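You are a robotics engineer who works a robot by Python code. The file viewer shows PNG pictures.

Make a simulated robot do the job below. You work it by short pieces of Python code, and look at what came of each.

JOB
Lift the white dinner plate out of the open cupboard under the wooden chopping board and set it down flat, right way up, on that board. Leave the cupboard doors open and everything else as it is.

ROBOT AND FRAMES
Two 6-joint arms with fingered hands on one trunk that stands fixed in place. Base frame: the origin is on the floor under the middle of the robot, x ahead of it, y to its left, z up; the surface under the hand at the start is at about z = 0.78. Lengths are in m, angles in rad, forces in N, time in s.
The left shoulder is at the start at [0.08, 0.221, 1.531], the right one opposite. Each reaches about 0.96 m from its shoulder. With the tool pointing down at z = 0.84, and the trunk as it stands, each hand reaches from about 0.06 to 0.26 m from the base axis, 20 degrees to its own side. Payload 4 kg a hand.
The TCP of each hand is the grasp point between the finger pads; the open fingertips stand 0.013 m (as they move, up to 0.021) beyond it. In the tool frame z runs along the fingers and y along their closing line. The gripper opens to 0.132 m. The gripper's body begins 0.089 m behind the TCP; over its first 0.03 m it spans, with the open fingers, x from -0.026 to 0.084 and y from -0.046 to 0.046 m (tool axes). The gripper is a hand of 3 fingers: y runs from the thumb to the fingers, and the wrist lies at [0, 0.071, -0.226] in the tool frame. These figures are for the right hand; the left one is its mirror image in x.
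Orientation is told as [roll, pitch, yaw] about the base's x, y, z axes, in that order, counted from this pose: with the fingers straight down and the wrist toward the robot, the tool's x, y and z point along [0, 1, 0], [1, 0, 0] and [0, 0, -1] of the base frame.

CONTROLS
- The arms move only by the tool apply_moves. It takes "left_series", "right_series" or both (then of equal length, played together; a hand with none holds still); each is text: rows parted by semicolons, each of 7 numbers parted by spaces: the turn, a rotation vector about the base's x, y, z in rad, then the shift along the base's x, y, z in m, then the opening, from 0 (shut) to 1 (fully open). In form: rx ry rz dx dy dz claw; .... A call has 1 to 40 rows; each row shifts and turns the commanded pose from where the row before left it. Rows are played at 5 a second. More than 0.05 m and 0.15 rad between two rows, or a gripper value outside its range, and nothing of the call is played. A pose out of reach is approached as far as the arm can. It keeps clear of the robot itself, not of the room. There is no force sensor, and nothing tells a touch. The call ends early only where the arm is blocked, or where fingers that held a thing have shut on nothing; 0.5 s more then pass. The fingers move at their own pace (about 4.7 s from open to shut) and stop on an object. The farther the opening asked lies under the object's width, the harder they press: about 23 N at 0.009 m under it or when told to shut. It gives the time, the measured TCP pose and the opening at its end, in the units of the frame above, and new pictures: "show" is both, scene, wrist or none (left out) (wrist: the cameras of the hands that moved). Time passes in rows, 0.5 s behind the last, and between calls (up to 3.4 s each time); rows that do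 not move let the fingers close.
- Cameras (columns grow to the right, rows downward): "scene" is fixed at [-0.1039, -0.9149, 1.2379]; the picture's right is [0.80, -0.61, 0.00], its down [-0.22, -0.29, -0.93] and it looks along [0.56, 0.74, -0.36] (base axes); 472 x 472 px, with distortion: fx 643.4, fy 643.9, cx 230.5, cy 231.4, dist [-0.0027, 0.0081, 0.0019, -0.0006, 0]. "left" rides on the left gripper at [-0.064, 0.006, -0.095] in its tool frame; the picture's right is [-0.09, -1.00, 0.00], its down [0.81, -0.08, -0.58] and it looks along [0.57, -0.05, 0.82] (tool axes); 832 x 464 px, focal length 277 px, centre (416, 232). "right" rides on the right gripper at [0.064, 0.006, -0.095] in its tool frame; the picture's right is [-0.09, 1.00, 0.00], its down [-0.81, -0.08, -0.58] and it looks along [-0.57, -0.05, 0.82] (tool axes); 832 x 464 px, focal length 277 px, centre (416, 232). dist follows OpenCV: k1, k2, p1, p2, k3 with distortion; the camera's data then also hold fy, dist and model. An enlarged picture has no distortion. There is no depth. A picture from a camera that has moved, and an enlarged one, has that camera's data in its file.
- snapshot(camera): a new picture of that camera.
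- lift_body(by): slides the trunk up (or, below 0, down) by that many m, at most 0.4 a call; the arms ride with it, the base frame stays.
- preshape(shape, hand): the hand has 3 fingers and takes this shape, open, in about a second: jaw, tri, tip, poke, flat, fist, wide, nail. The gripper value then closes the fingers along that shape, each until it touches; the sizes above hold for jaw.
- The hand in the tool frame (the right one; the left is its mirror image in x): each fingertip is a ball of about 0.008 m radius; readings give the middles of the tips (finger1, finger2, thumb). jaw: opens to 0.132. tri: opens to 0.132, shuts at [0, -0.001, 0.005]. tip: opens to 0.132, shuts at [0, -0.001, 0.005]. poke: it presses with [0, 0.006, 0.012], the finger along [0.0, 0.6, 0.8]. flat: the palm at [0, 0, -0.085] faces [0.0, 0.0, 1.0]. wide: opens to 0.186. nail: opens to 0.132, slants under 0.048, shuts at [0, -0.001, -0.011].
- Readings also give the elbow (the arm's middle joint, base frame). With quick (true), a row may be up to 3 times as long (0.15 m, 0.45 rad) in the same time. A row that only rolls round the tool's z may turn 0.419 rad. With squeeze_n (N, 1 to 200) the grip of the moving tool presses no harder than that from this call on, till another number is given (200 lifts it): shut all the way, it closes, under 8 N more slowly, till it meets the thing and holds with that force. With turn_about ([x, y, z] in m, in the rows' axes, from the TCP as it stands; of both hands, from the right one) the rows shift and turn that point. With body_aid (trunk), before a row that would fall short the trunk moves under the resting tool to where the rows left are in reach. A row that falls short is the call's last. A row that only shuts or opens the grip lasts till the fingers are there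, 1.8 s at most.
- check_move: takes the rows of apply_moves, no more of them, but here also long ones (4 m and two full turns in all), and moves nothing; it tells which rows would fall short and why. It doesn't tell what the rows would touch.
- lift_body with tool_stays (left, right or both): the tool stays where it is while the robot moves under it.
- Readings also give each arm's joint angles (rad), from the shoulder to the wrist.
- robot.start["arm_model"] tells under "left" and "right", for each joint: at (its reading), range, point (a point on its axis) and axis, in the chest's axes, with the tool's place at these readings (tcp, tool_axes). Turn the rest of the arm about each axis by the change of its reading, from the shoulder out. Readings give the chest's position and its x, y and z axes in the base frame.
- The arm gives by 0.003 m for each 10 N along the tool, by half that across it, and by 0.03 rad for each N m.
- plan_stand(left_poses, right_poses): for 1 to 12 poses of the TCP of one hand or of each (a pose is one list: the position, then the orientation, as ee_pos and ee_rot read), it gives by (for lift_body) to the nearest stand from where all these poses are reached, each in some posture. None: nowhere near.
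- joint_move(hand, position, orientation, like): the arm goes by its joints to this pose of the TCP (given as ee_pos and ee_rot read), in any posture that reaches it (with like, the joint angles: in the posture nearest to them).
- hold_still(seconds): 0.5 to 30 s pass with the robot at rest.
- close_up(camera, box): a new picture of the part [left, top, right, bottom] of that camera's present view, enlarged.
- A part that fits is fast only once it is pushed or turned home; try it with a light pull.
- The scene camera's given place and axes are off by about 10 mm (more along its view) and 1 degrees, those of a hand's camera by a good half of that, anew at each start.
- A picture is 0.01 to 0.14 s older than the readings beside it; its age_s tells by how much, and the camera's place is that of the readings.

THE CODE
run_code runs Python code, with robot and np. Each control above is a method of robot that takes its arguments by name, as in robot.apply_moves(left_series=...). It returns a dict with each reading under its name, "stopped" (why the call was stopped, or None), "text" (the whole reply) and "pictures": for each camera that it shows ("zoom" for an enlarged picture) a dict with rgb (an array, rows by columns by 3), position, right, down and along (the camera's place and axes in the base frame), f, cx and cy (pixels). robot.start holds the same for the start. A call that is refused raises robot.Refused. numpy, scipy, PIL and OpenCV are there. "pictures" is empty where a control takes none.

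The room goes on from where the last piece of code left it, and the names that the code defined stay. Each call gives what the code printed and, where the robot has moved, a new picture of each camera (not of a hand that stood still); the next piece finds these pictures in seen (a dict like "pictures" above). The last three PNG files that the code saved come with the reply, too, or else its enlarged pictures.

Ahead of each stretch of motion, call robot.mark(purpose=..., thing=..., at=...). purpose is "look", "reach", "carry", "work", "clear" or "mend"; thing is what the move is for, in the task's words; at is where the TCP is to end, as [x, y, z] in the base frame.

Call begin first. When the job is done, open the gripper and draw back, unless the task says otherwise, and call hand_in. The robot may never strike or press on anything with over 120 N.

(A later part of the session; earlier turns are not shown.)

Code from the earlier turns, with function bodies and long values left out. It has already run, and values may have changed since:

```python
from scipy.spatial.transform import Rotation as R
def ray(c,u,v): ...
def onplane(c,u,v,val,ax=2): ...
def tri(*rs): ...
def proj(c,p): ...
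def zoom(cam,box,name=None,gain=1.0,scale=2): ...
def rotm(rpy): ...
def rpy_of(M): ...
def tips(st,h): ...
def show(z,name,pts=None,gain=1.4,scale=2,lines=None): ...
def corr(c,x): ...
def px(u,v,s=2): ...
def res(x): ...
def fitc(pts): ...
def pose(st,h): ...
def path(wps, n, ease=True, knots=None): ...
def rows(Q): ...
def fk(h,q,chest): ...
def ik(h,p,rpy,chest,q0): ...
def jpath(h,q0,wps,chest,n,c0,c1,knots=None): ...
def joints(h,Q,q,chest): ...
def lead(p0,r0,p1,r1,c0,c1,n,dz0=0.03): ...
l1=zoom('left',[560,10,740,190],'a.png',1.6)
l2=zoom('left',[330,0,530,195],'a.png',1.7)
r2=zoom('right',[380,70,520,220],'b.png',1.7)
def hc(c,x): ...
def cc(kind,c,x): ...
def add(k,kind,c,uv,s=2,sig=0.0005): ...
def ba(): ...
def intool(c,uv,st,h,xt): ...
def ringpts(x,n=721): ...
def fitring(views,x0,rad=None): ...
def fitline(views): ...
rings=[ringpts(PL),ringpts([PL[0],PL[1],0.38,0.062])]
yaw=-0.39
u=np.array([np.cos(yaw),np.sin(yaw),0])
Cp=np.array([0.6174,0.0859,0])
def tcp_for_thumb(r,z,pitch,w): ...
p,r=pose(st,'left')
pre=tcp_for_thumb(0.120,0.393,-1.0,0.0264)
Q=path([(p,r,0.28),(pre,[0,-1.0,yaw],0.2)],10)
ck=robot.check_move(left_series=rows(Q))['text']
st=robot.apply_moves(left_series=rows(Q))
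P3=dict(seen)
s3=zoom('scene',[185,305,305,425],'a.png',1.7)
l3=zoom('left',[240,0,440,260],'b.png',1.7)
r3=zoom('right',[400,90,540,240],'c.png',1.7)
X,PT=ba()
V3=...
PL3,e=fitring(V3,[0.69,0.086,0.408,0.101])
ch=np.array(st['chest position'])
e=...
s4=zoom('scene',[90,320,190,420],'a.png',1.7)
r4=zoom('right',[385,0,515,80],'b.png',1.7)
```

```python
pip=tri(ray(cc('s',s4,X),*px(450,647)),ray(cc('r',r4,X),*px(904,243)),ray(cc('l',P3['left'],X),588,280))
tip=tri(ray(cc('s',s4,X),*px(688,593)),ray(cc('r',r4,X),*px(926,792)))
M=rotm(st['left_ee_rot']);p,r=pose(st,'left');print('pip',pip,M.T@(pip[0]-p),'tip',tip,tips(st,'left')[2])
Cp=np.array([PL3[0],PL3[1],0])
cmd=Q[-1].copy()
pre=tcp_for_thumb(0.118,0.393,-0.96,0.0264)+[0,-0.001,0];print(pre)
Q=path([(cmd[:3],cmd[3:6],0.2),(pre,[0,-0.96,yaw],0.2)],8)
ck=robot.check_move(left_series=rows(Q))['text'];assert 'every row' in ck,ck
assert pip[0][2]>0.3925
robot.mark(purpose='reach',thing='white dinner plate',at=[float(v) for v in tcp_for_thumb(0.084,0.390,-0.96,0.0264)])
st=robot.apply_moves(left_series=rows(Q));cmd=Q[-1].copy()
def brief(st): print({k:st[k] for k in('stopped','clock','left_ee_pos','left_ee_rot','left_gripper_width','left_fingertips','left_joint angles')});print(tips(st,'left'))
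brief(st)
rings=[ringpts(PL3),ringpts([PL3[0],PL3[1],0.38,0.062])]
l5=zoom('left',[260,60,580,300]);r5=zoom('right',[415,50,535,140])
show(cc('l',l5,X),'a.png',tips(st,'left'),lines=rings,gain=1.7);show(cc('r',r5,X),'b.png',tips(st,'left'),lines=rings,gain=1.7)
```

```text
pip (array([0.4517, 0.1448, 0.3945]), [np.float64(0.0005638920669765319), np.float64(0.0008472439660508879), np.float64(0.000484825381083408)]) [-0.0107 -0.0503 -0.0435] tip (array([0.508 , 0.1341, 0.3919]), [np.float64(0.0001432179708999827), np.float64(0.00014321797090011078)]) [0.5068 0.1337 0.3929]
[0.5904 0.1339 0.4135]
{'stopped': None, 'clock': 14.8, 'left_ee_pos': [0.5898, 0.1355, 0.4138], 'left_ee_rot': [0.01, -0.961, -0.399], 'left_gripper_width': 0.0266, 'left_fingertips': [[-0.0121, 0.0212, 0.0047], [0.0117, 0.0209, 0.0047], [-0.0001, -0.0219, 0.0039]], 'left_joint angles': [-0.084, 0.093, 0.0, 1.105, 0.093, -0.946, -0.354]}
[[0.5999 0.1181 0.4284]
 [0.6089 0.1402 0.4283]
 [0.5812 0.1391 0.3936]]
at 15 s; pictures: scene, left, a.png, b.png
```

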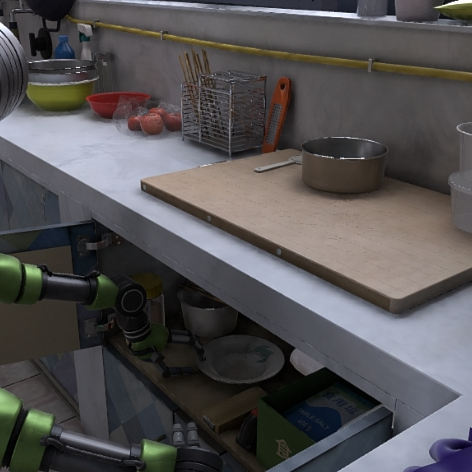

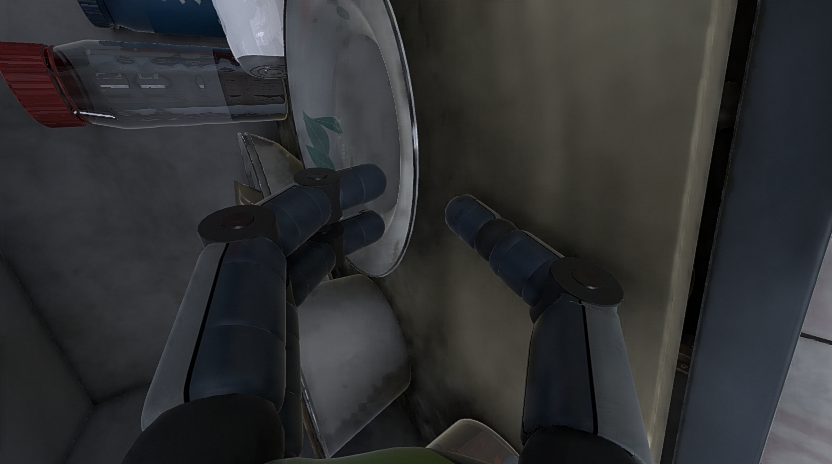

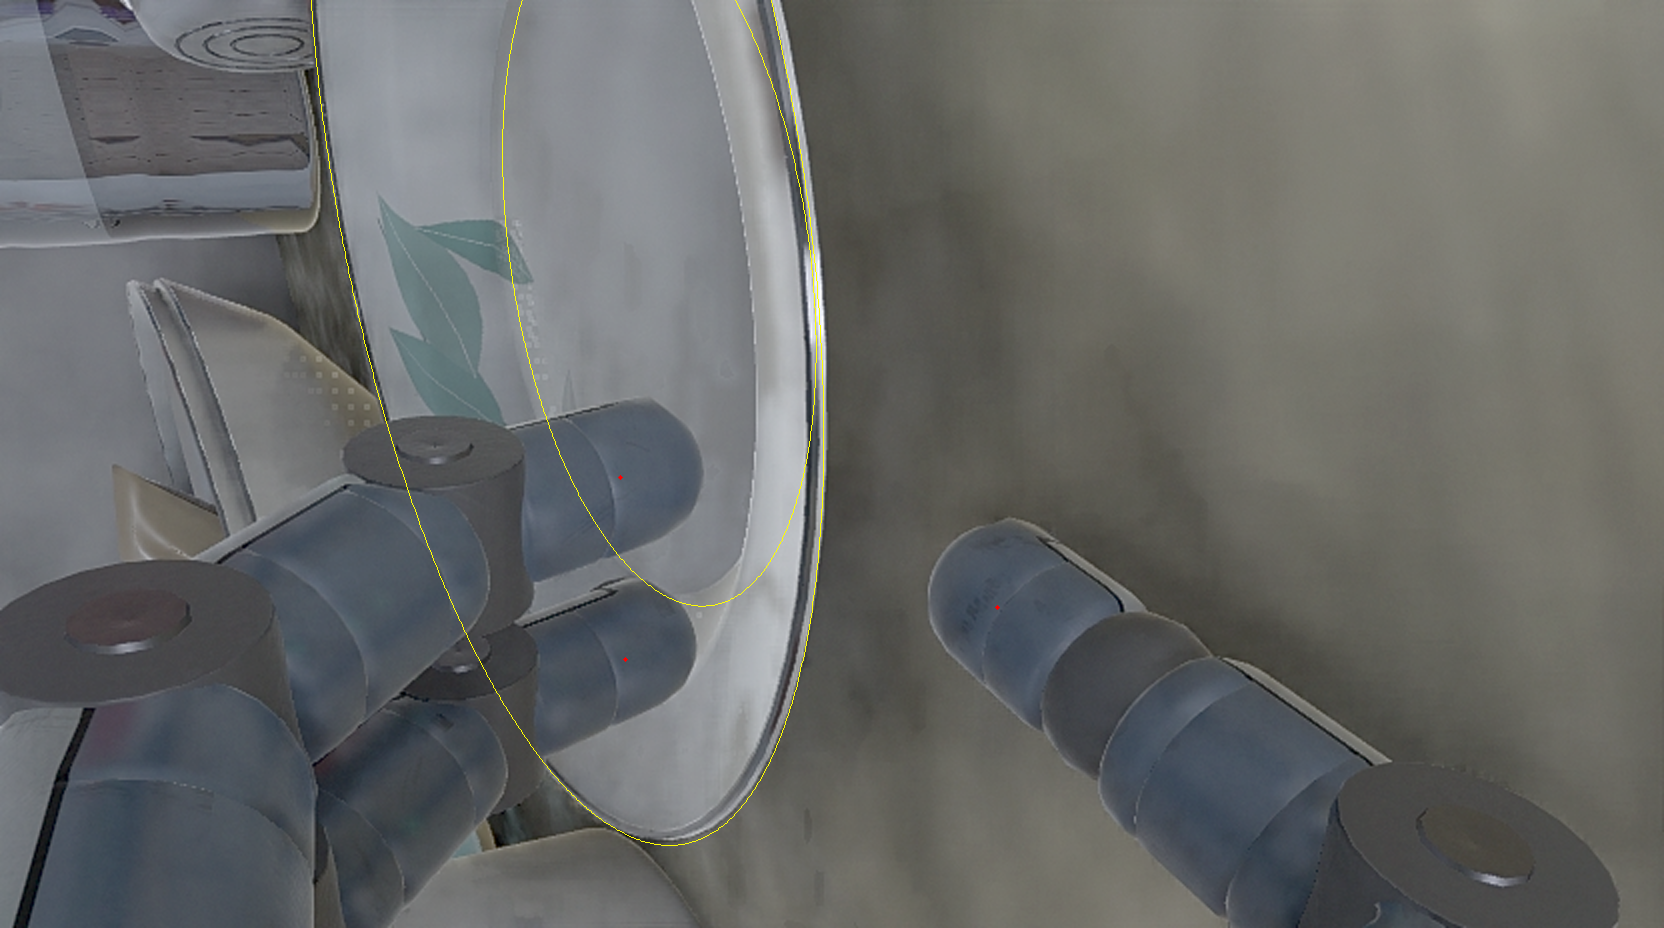

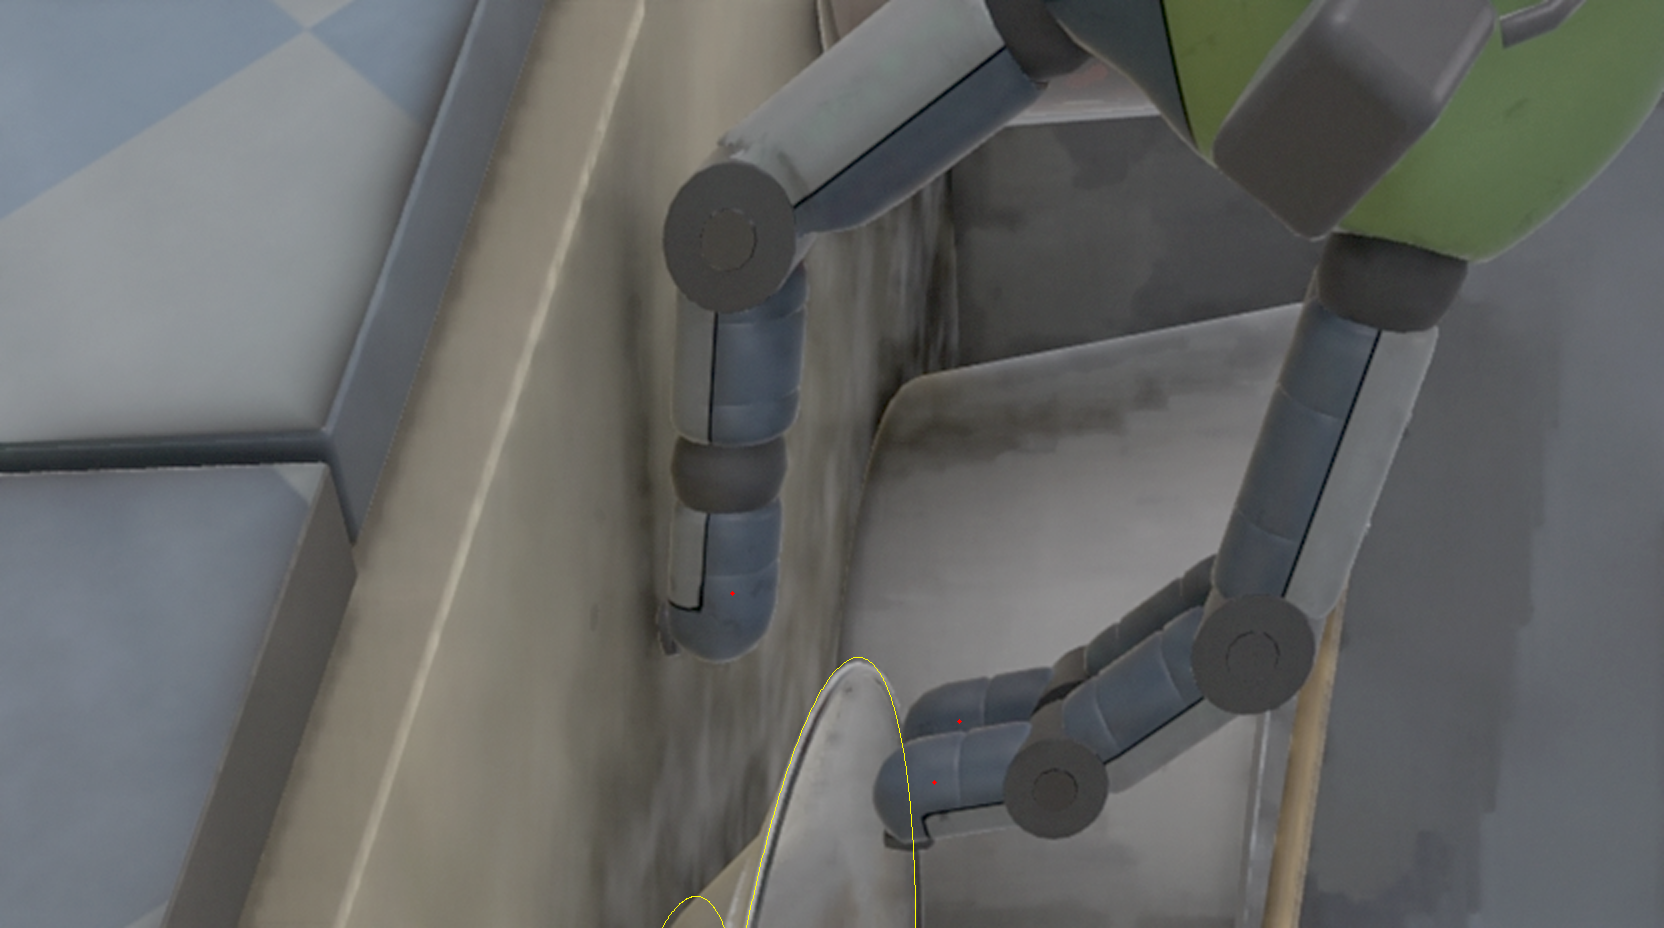

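```python
g=cmd[:3]+0.0335*u+[0,-0.001,-0.0038]
Q=path([(cmd[:3],cmd[3:6],0.2),(g,cmd[3:6],0.2)],6)
ext=[]
for k,c in enumerate((0.15,0.10,0.05,0.0)):
    w=Q[-1].copy();w[:3]+=(k+1)/4*(np.array([0,0,-0.003])-0.001*u);w[6]=c;ext.append(w)
Q=np.r_[Q,ext,[ext[-1]]*2]
robot.mark(purpose='reach',thing='white dinner plate',at=[float(v) for v in Q[-1,:3]])
st=robot.apply_moves(left_series=rows(Q));cmd=Q[-1].copy();brief(st)
l6=zoom('left',[260,60,580,300]);r6=zoom('right',[415,70,535,160])
show(cc('l',l6,X),'a.png',tips(st,'left'),lines=rings,gain=1.7);show(cc('r',r6,X),'b.png',tips(st,'left'),lines=rings,gain=1.7)
```

```text
{'stopped': None, 'clock': 19.0, 'left_ee_pos': [0.621, 0.1226, 0.4075], 'left_ee_rot': [0.01, -0.963, -0.401], 'left_gripper_width': 0.011, 'left_fingertips': [[-0.0121, 0.0074, 0.0025], [0.0126, 0.0077, 0.0025], [0.0, -0.0082, 0.0016]], 'left_joint angles': [-0.11, 0.202, 0.0, 0.942, 0.087, -0.888, -0.33]}
[[0.6222 0.109  0.4121]
 [0.6318 0.1317 0.4125]
 [0.6179 0.1239 0.3999]]
at 19 s; pictures: scene, left, a.png, b.png
```

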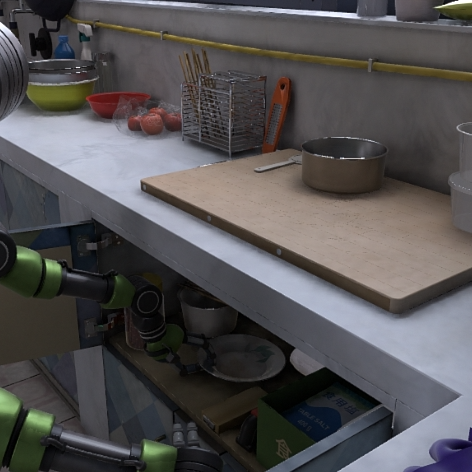

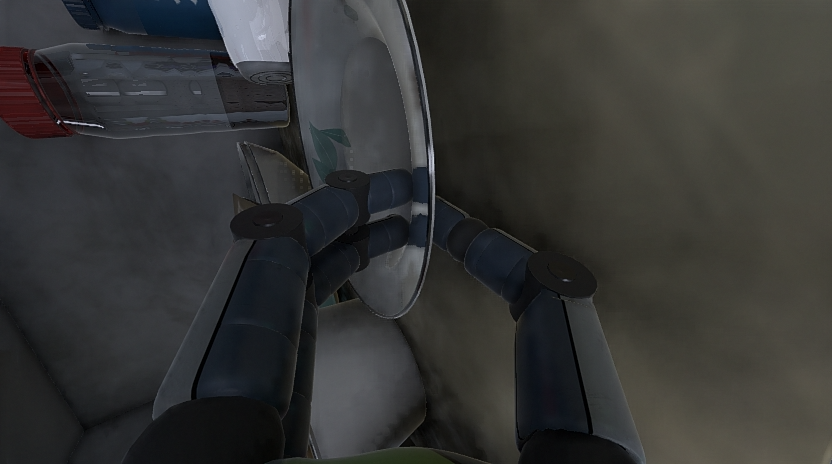

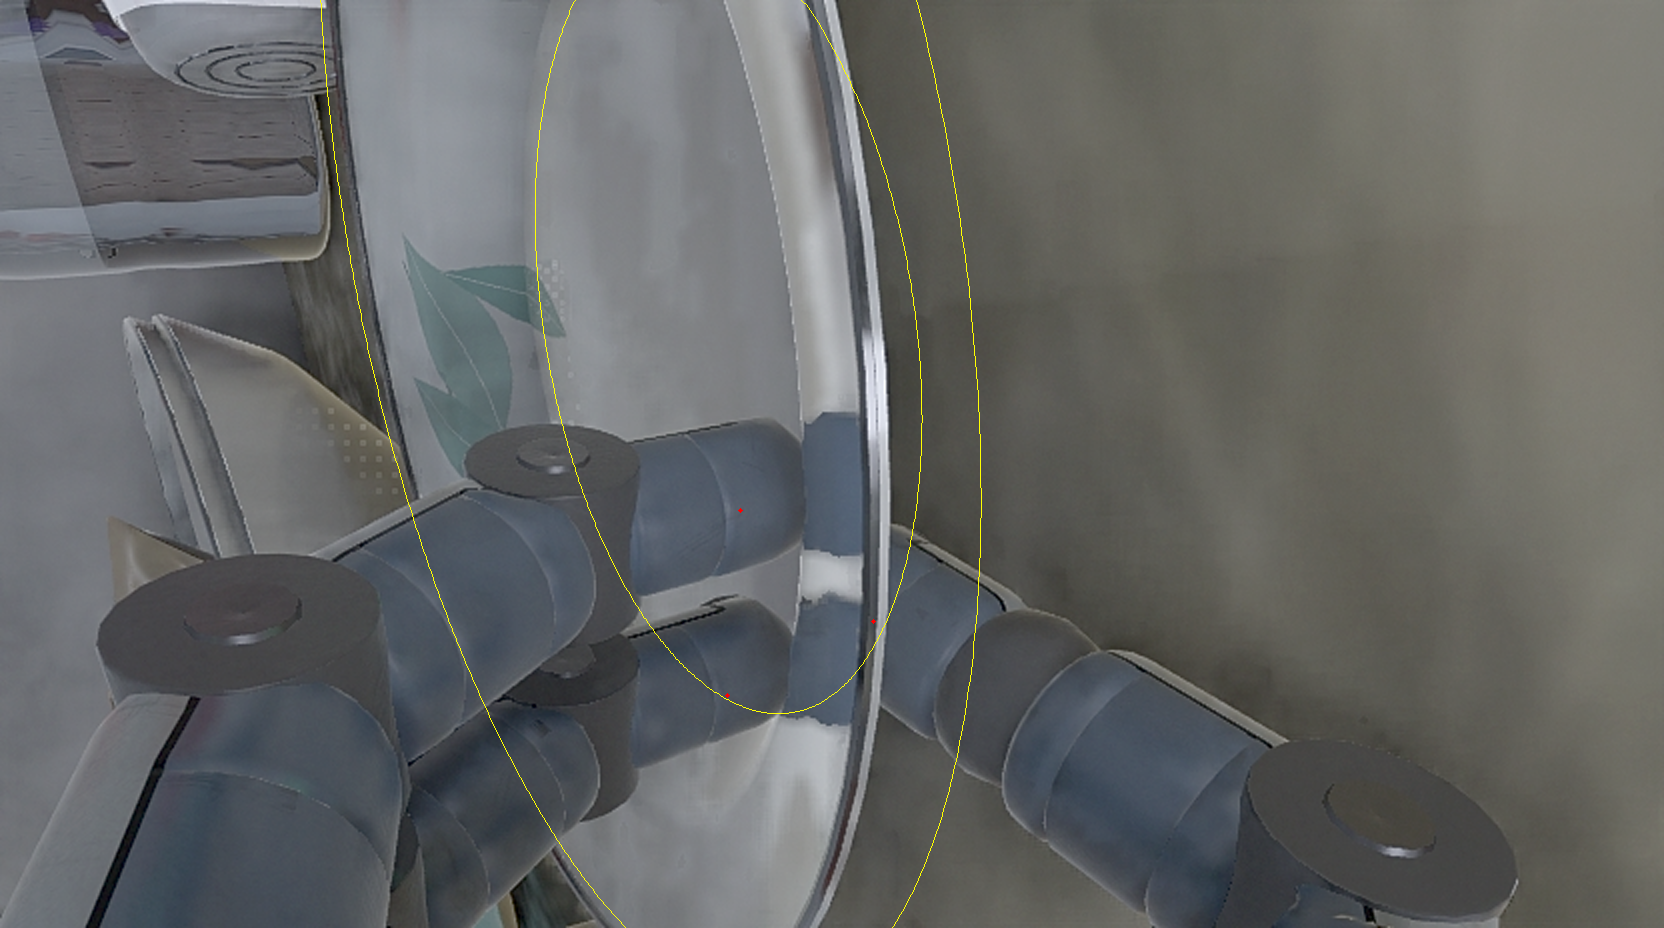

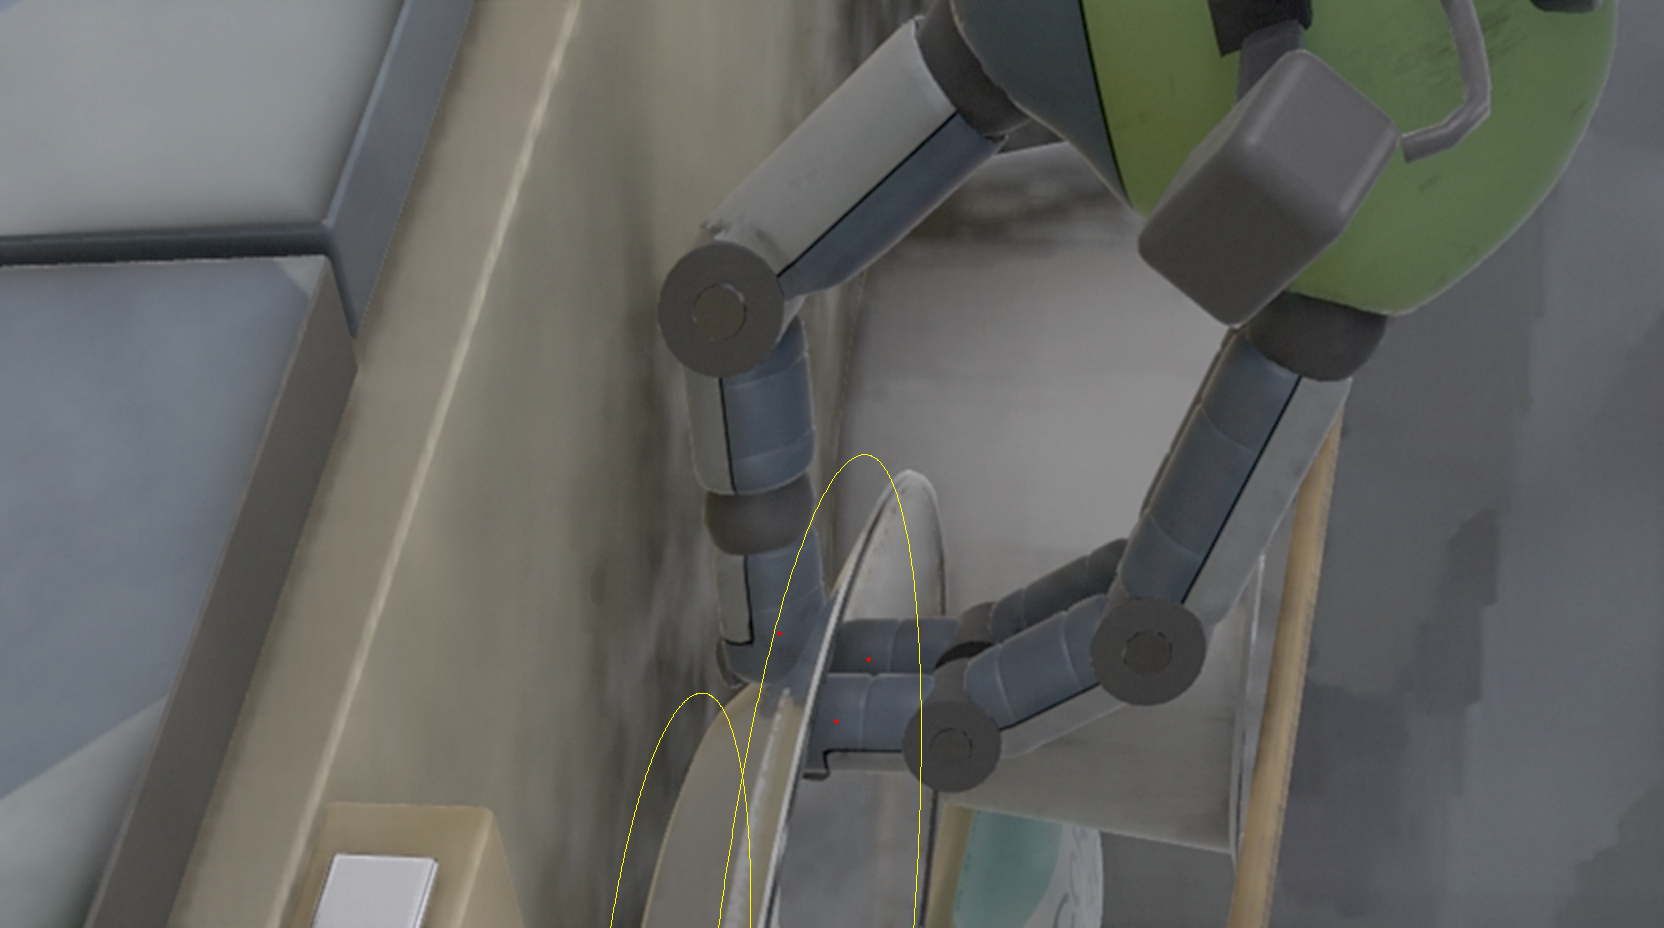

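```python
st6=st;cmd6=cmd.copy()
g=cmd[:3]+[-0.012,0.002,0.025]
Q=path([(cmd[:3],cmd[3:6],0),(g,[0,-1.22,yaw],0)],8)
robot.mark(purpose='carry',thing='white dinner plate',at=[float(v) for v in g])
st=robot.apply_moves(left_series=rows(Q));cmd=Q[-1].copy();brief(st)
def carried(pts,sa,sb):
    Ma=rotm(sa['left_ee_rot']);Mb=rotm(sb['left_ee_rot'])
    return (pts-np.array(sa['left_ee_pos']))@Ma@Mb.T+np.array(sb['left_ee_pos'])
l7=zoom('left',[200,0,600,340],'a.png',1.7);r7=zoom('right',[415,85,555,235],'b.png',1.7);s7=zoom('scene',[175,295,295,415],'c.png',1.7)
```

```text
{'stopped': None, 'clock': 21.0, 'left_ee_pos': [0.6084, 0.1231, 0.4323], 'left_ee_rot': [0.014, -1.216, -0.405], 'left_gripper_width': 0.0102, 'left_fingertips': [[-0.0116, 0.0101, 0.004], [0.0125, 0.0095, 0.0037], [-0.0005, -0.0067, 0.0004]], 'left_joint angles': [-0.073, 0.07, 0.0, 1.056, 0.257, -0.644, -0.49]}
[[0.6107 0.1096 0.4403]
 [0.6194 0.132  0.44  ]
 [0.6064 0.1234 0.4259]]
at 21 s; pictures: scene, left, a.png, b.png, c.png
```

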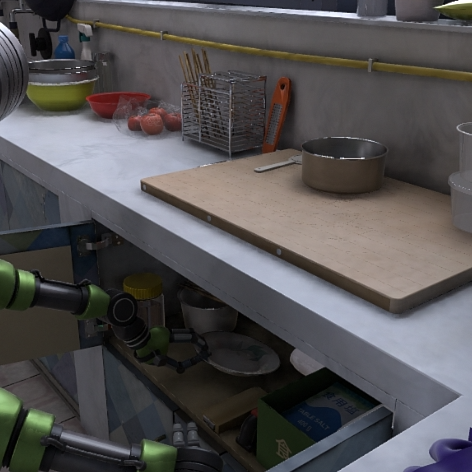

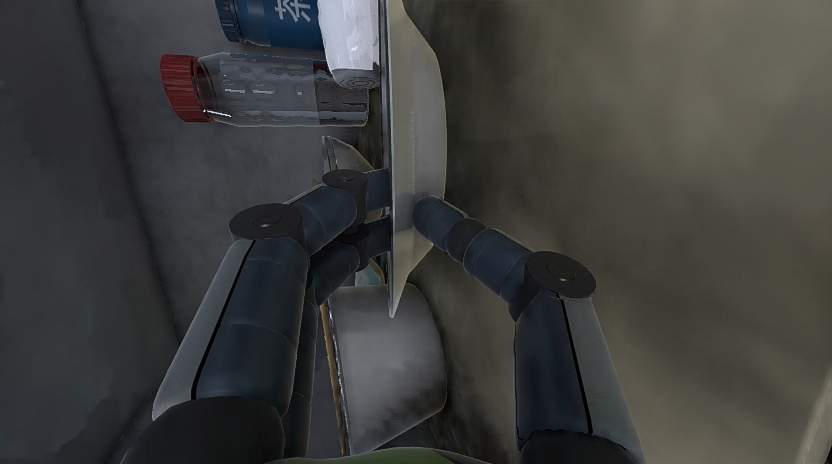

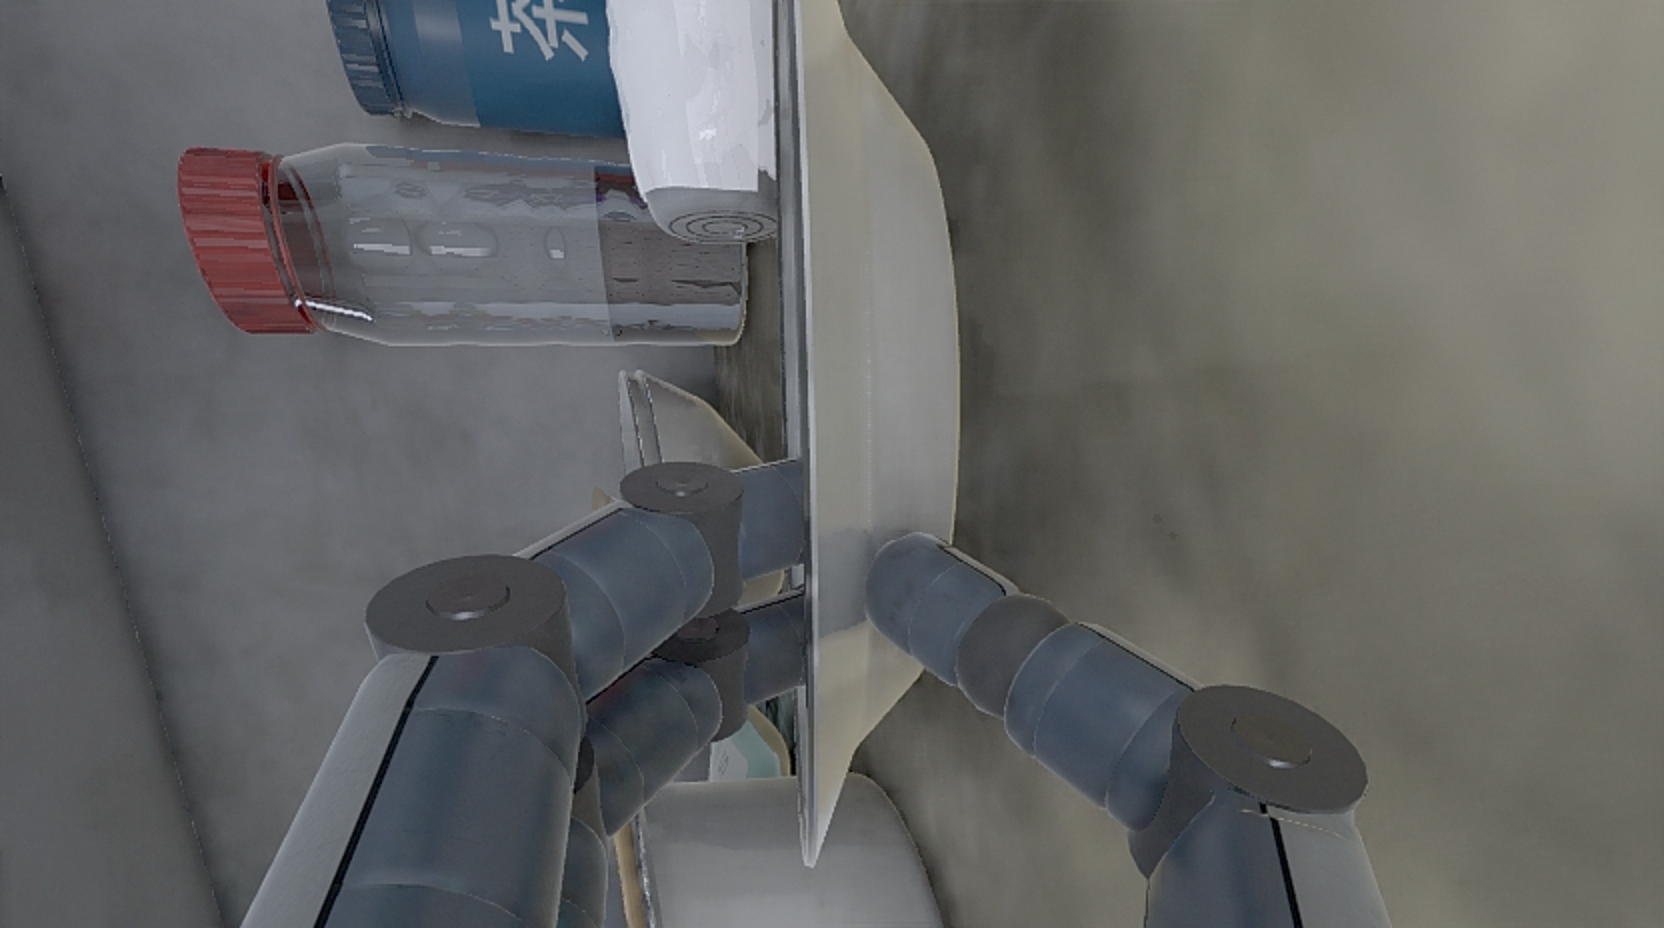

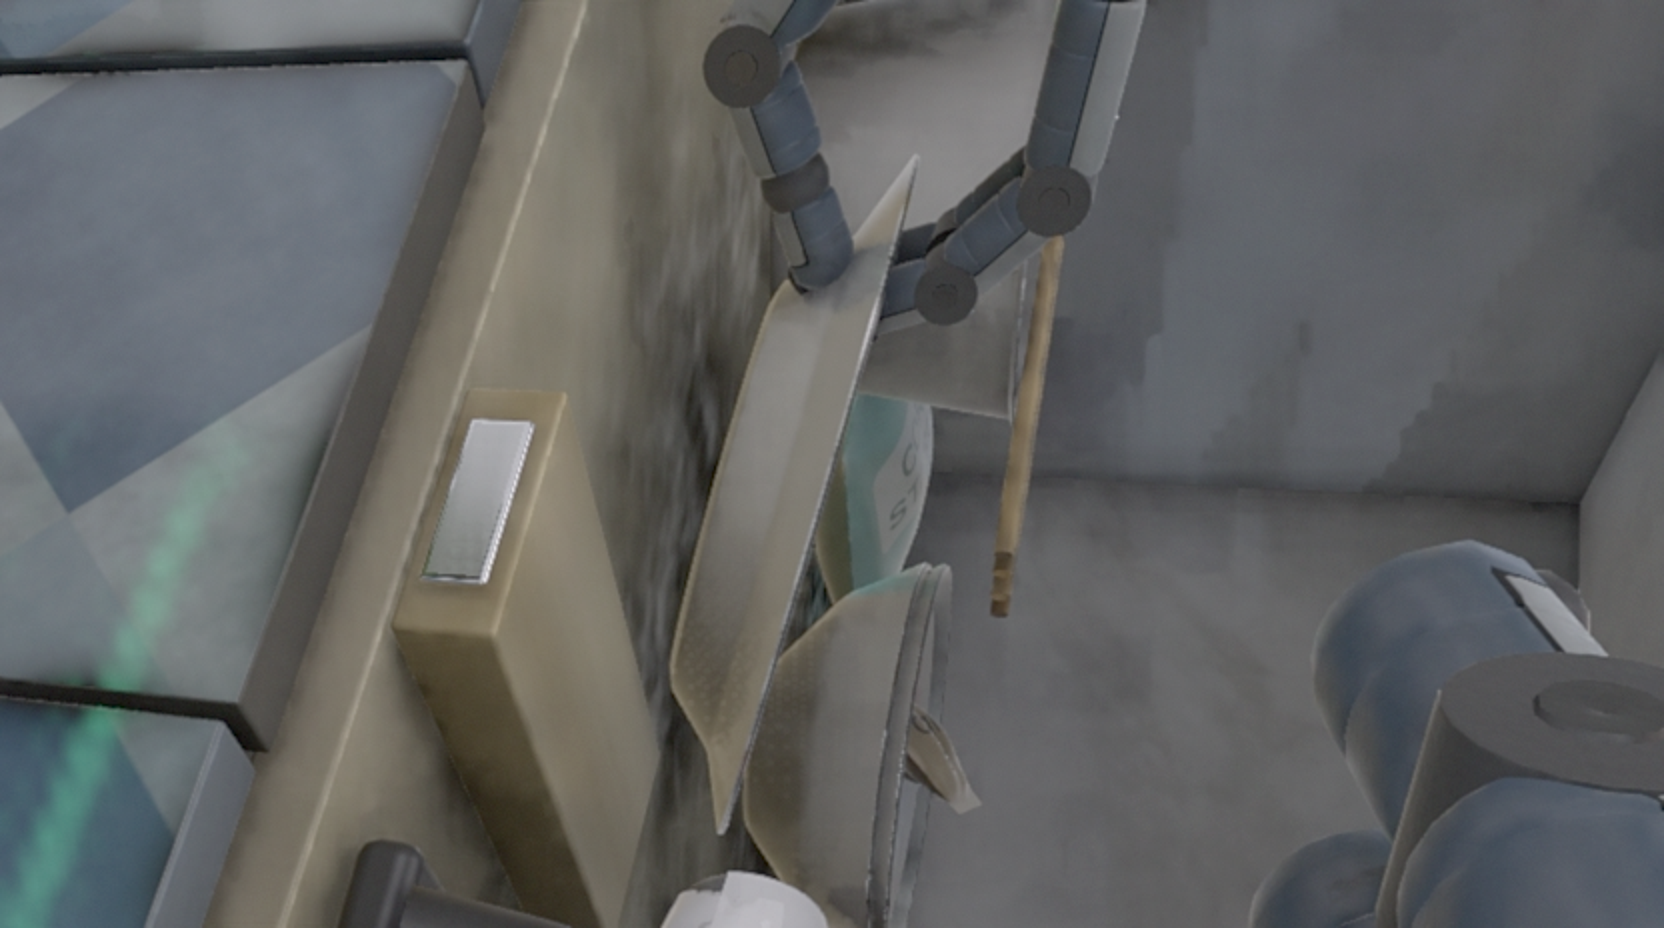

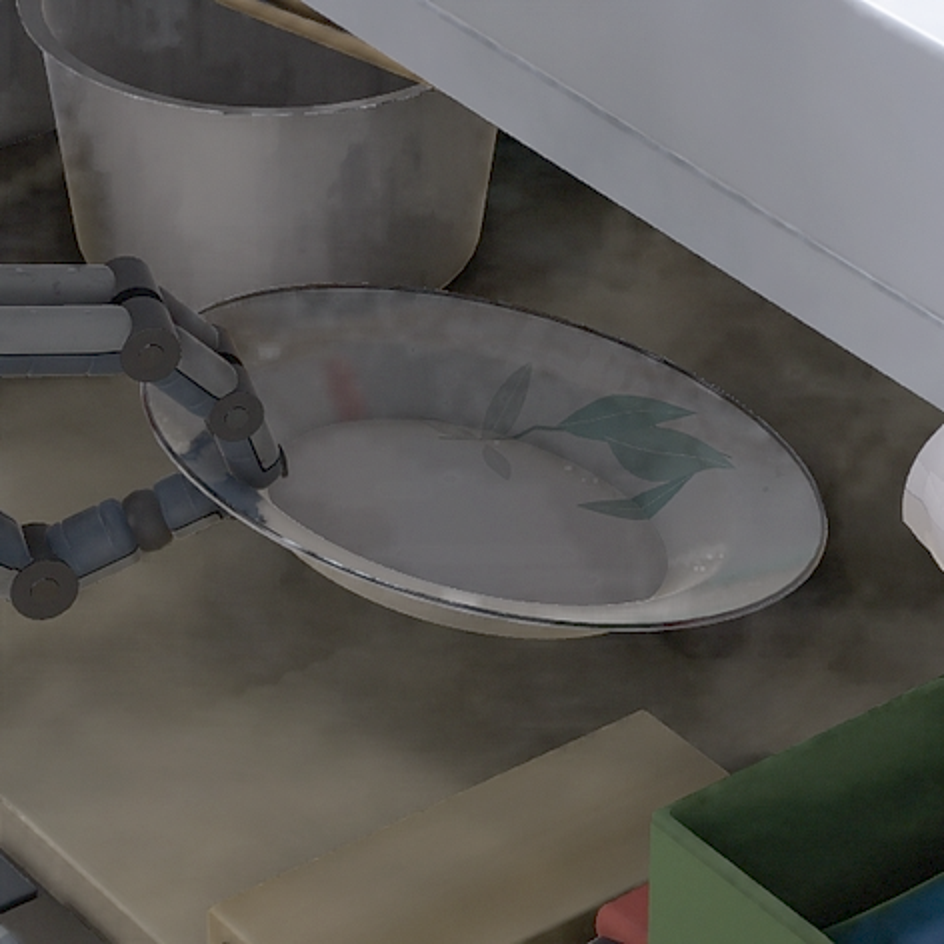

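```python
PL7,e=fitring([(cc('s',s7,X),[(143,400),(215,303),(350,286),(520,308),(700,385),(800,465),(826,530),(790,588),(640,629),(470,607),(330,563),(200,484)]),
(cc('l',l7,X),[(810,860),(802,150),(810,500),(776,100),(783,400)]),(cc('r',r7,X),[(917,158),(725,830),(845,430)])],[0.68,0.09,0.42,0.101,0.09,0.22],rad=0.101);print(PL7,e)
def low(PLx):
    Rm=R.from_rotvec([PLx[4],PLx[5],0]).as_matrix();th=np.linspace(0,6.28,90)
    return (np.c_[.061*np.cos(th),.061*np.sin(th),0*th-0.0285]@Rm.T+PLx[:3])[:,2].min(),np.degrees(np.hypot(PLx[4],PLx[5]))
print(low(PL7))
g=cmd[:3]+[-0.014,0.004,0.012]
Q=path([(cmd[:3],cmd[3:6],0),(g,[0,-1.48,yaw],0)],8)
ck=robot.check_move(left_series=rows(Q))['text'];assert 'every row' in ck,ck
robot.mark(purpose='carry',thing='white dinner plate',at=[float(v) for v in g])
st=robot.apply_moves(left_series=rows(Q));cmd=Q[-1].copy();brief(st)
l8=zoom('left',[200,0,600,340],'a.png',1.7);r8=zoom('right',[415,75,555,225],'b.png',1.7);s8=zoom('scene',[165,290,285,410],'c.png',1.7)
```

```text
[0.6836 0.0982 0.4227 0.101  0.0436 0.2349] [0.5 0.7 0.1 0.3 1.1 0.  0.9 0.3 0.5 0.7 0.3 0.1 0.2 0.1 0.3 0.2 0.7 0.8 0.2 0.5]
(np.float64(0.3805626768319024), np.float64(13.689598118442413))
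{'stopped': None, 'clock': 23.7, 'left_ee_pos': [0.5947, 0.1272, 0.4448], 'left_ee_rot': [0.075, -1.482, -0.463], 'left_gripper_width': 0.0098, 'left_fingertips': [[-0.0116, 0.0101, 0.004], [0.012, 0.0086, 0.0032], [0.0007, -0.0065, 0.0012]], 'left_joint angles': [-0.035, 0.026, 0.0, 0.958, 0.824, -0.332, -1.054]}
[[0.5948 0.1146 0.4544]
 [0.6029 0.1368 0.4532]
 [0.5956 0.1277 0.4382]]
at 24 s; pictures: scene, left, a.png, b.png, c.png
```

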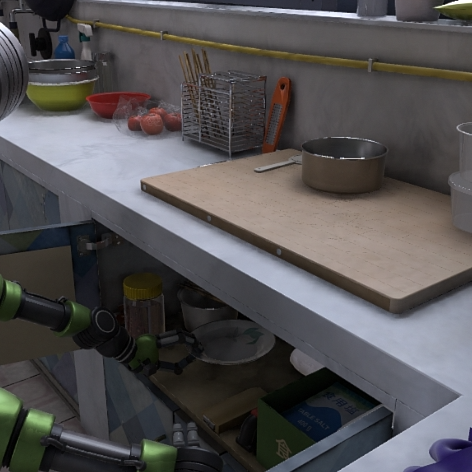

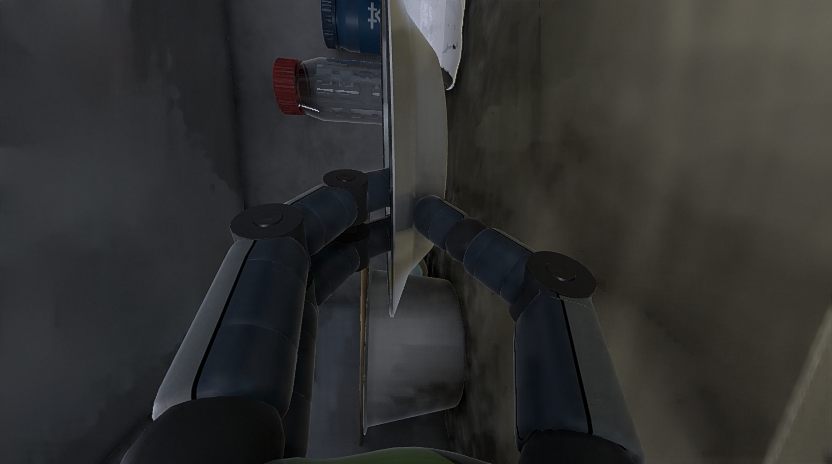

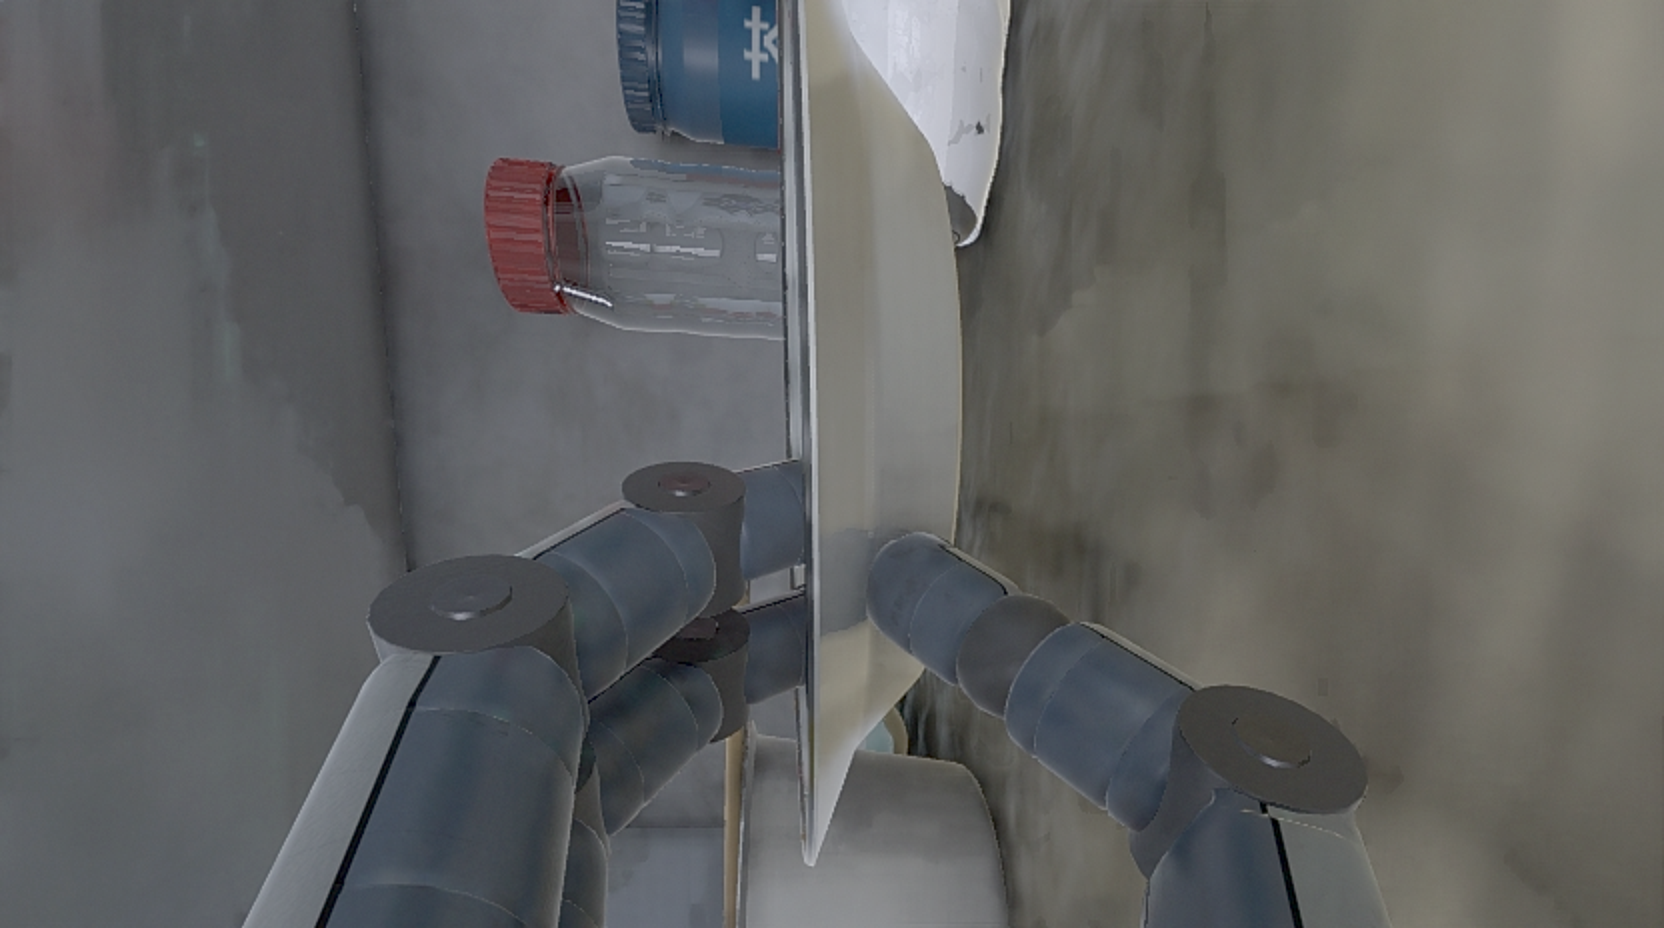

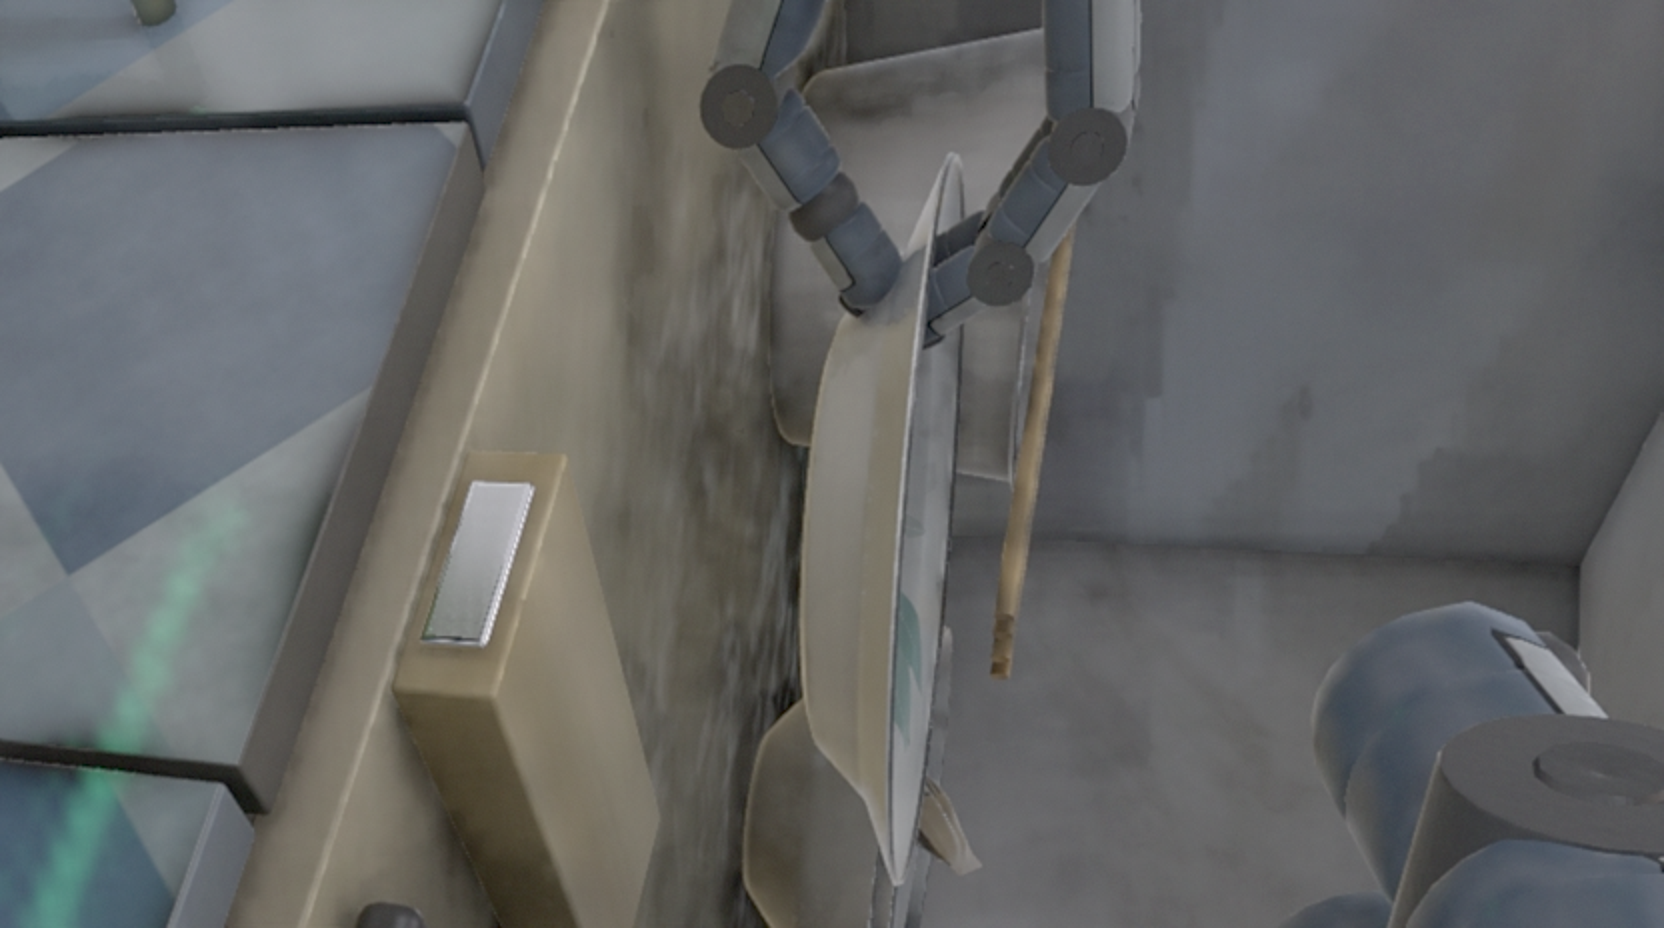

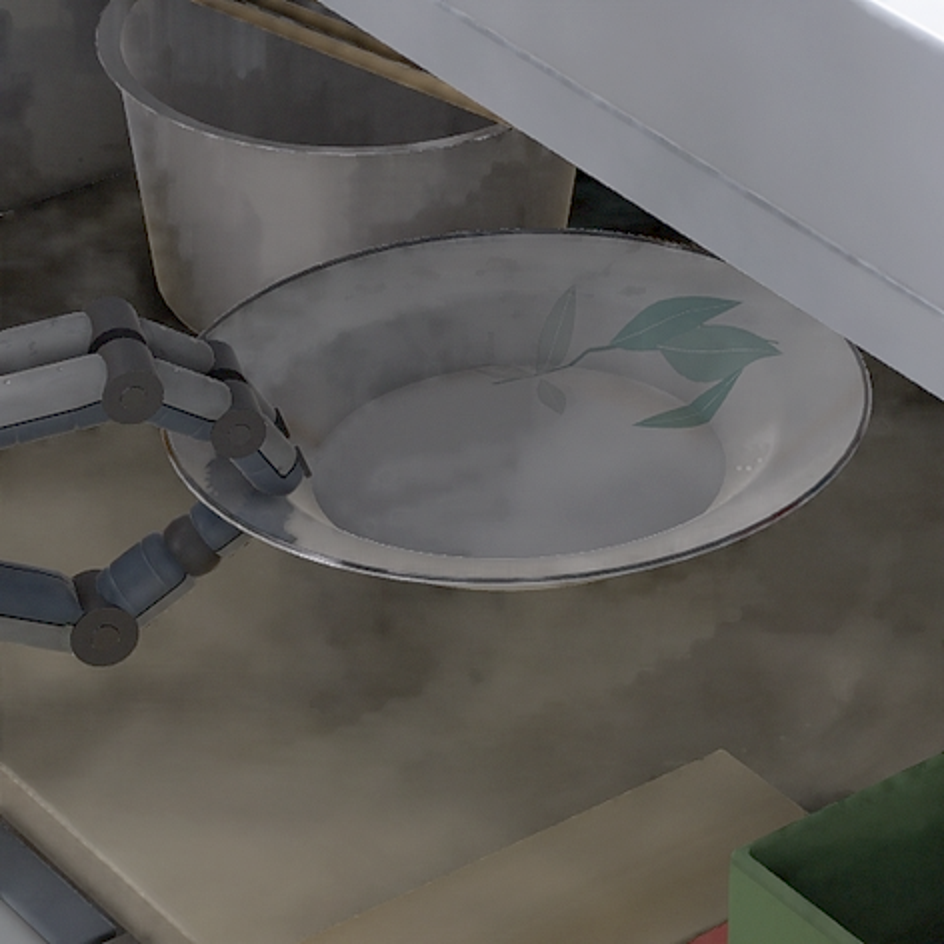

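```python
st8=st
PL8,e=fitring([(cc('s',s8,X),[(205,338),(330,263),(540,230),(680,246),(860,360),(869,400),(830,475),(700,551),(500,582),(330,563),(200,497),(168,440)]),
(cc('l',l8,X),[(810,860),(803,150),(811,500),(778,100),(785,400)]),(cc('r',r8,X),[(953,156),(897,882),(905,500),(950,560)])],[0.67,0.1,0.455,0.101,0.0,0.0],rad=0.101);print(PL8,e,low(PL8))
Q=path([(cmd[:3],cmd[3:6],0),([0.46,0.128,0.475],[0,-1.47,-0.62],0),([0.305,0.10,0.535],[0,-1.46,-1.05],0)],20)
print(joints('left',Q,st['left_joint angles'],ch)[::2])
off=rotm(st['left_ee_rot']).T@(PL8[:3]-st['left_ee_pos']);print(off)
print(np.array([w[:3]+rotm(w[3:6])@off for w in Q])[::2])
ck=robot.check_move(left_series=rows(Q))['text'];assert 'every row' in ck,ck
robot.mark(purpose='carry',thing='white dinner plate',at=[0.305,0.10,0.535])
st=robot.apply_moves(left_series=rows(Q));cmd=Q[-1].copy();brief(st)
```

```text
[ 0.669   0.1019  0.4565  0.101  -0.0515 -0.0125] [0.6 0.2 0.2 0.1 0.3 0.2 0.4 0.1 0.5 0.  0.3 0.4 0.6 0.3 0.5 0.4 0.3 0.8 0.9 0.7 0.4] (np.float64(0.4248141291869899), np.float64(3.036867681908187))
[[-0.0349  0.0475  0.      0.9268  0.8484 -0.3325 -1.0775  0.    ]
 [-0.0226  0.0022  0.      0.9908  0.8375 -0.3648 -1.0846  0.    ]
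 [ 0.0018 -0.0683  0.      1.0871  0.8363 -0.4204 -1.1186  0.    ]
 [ 0.043  -0.1538  0.      1.1996  0.8508 -0.4997 -1.1897  0.    ]
 [ 0.1064 -0.2437  0.      1.3142  0.8729 -0.605  -1.2942  0.    ]
 [ 0.1939 -0.3285  0.      1.421   0.888  -0.7367 -1.4185  0.    ]
 [ 0.2874 -0.4022  0.      1.5176  0.8842 -0.8823 -1.5391  0.    ]
 [ 0.3718 -0.4618  0.      1.601   0.865  -1.0244 -1.645   0.    ]
 [ 0.4374 -0.5063  0.      1.6683  0.8397 -1.1463 -1.7305  0.    ]
 [ 0.4805 -0.5364  0.      1.717   0.8167 -1.236  -1.7916  0.    ]
 [ 0.503  -0.5531  0.      1.7454  0.802  -1.2881 -1.8267  0.    ]]
[0.0048 0.0186 0.077 ]
[[0.6687 0.1013 0.4552]
 [0.6539 0.1002 0.4576]
 [0.6287 0.0982 0.4622]
 [0.5948 0.0947 0.4692]
 [0.5546 0.0899 0.4786]
 [0.5109 0.084  0.49  ]
 [0.4668 0.0741 0.503 ]
 [0.4256 0.0616 0.5166]
 [0.3904 0.0495 0.5291]
 [0.364  0.04   0.5389]
 [0.3483 0.0343 0.5449]]
Traceback (most recent call last):
  File "code25", line 8, in <module>
    ck=robot.check_move(left_series=rows(Q))['text'];assert 'every row' in ck,ck
                                                            ^^^^^^^^^^^^^^^^^
AssertionError: left hand would fall short: row 13, 14, 15, 16, 17, 18, 19, 20 (row 13: the arm would meet the robot's body; short by 0.02 m and 0.052 rad; the last pose is in reach with the trunk moved by 0.1 m; with body_aid the robot looks for a place from which the rows are in reach)
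left fingertips at the last pose, as now bent (base frame): [[0.297, 0.091, 0.545], [0.317, 0.104, 0.544], [0.305, 0.101, 0.529]]
at 24 s; pictures: scene
```

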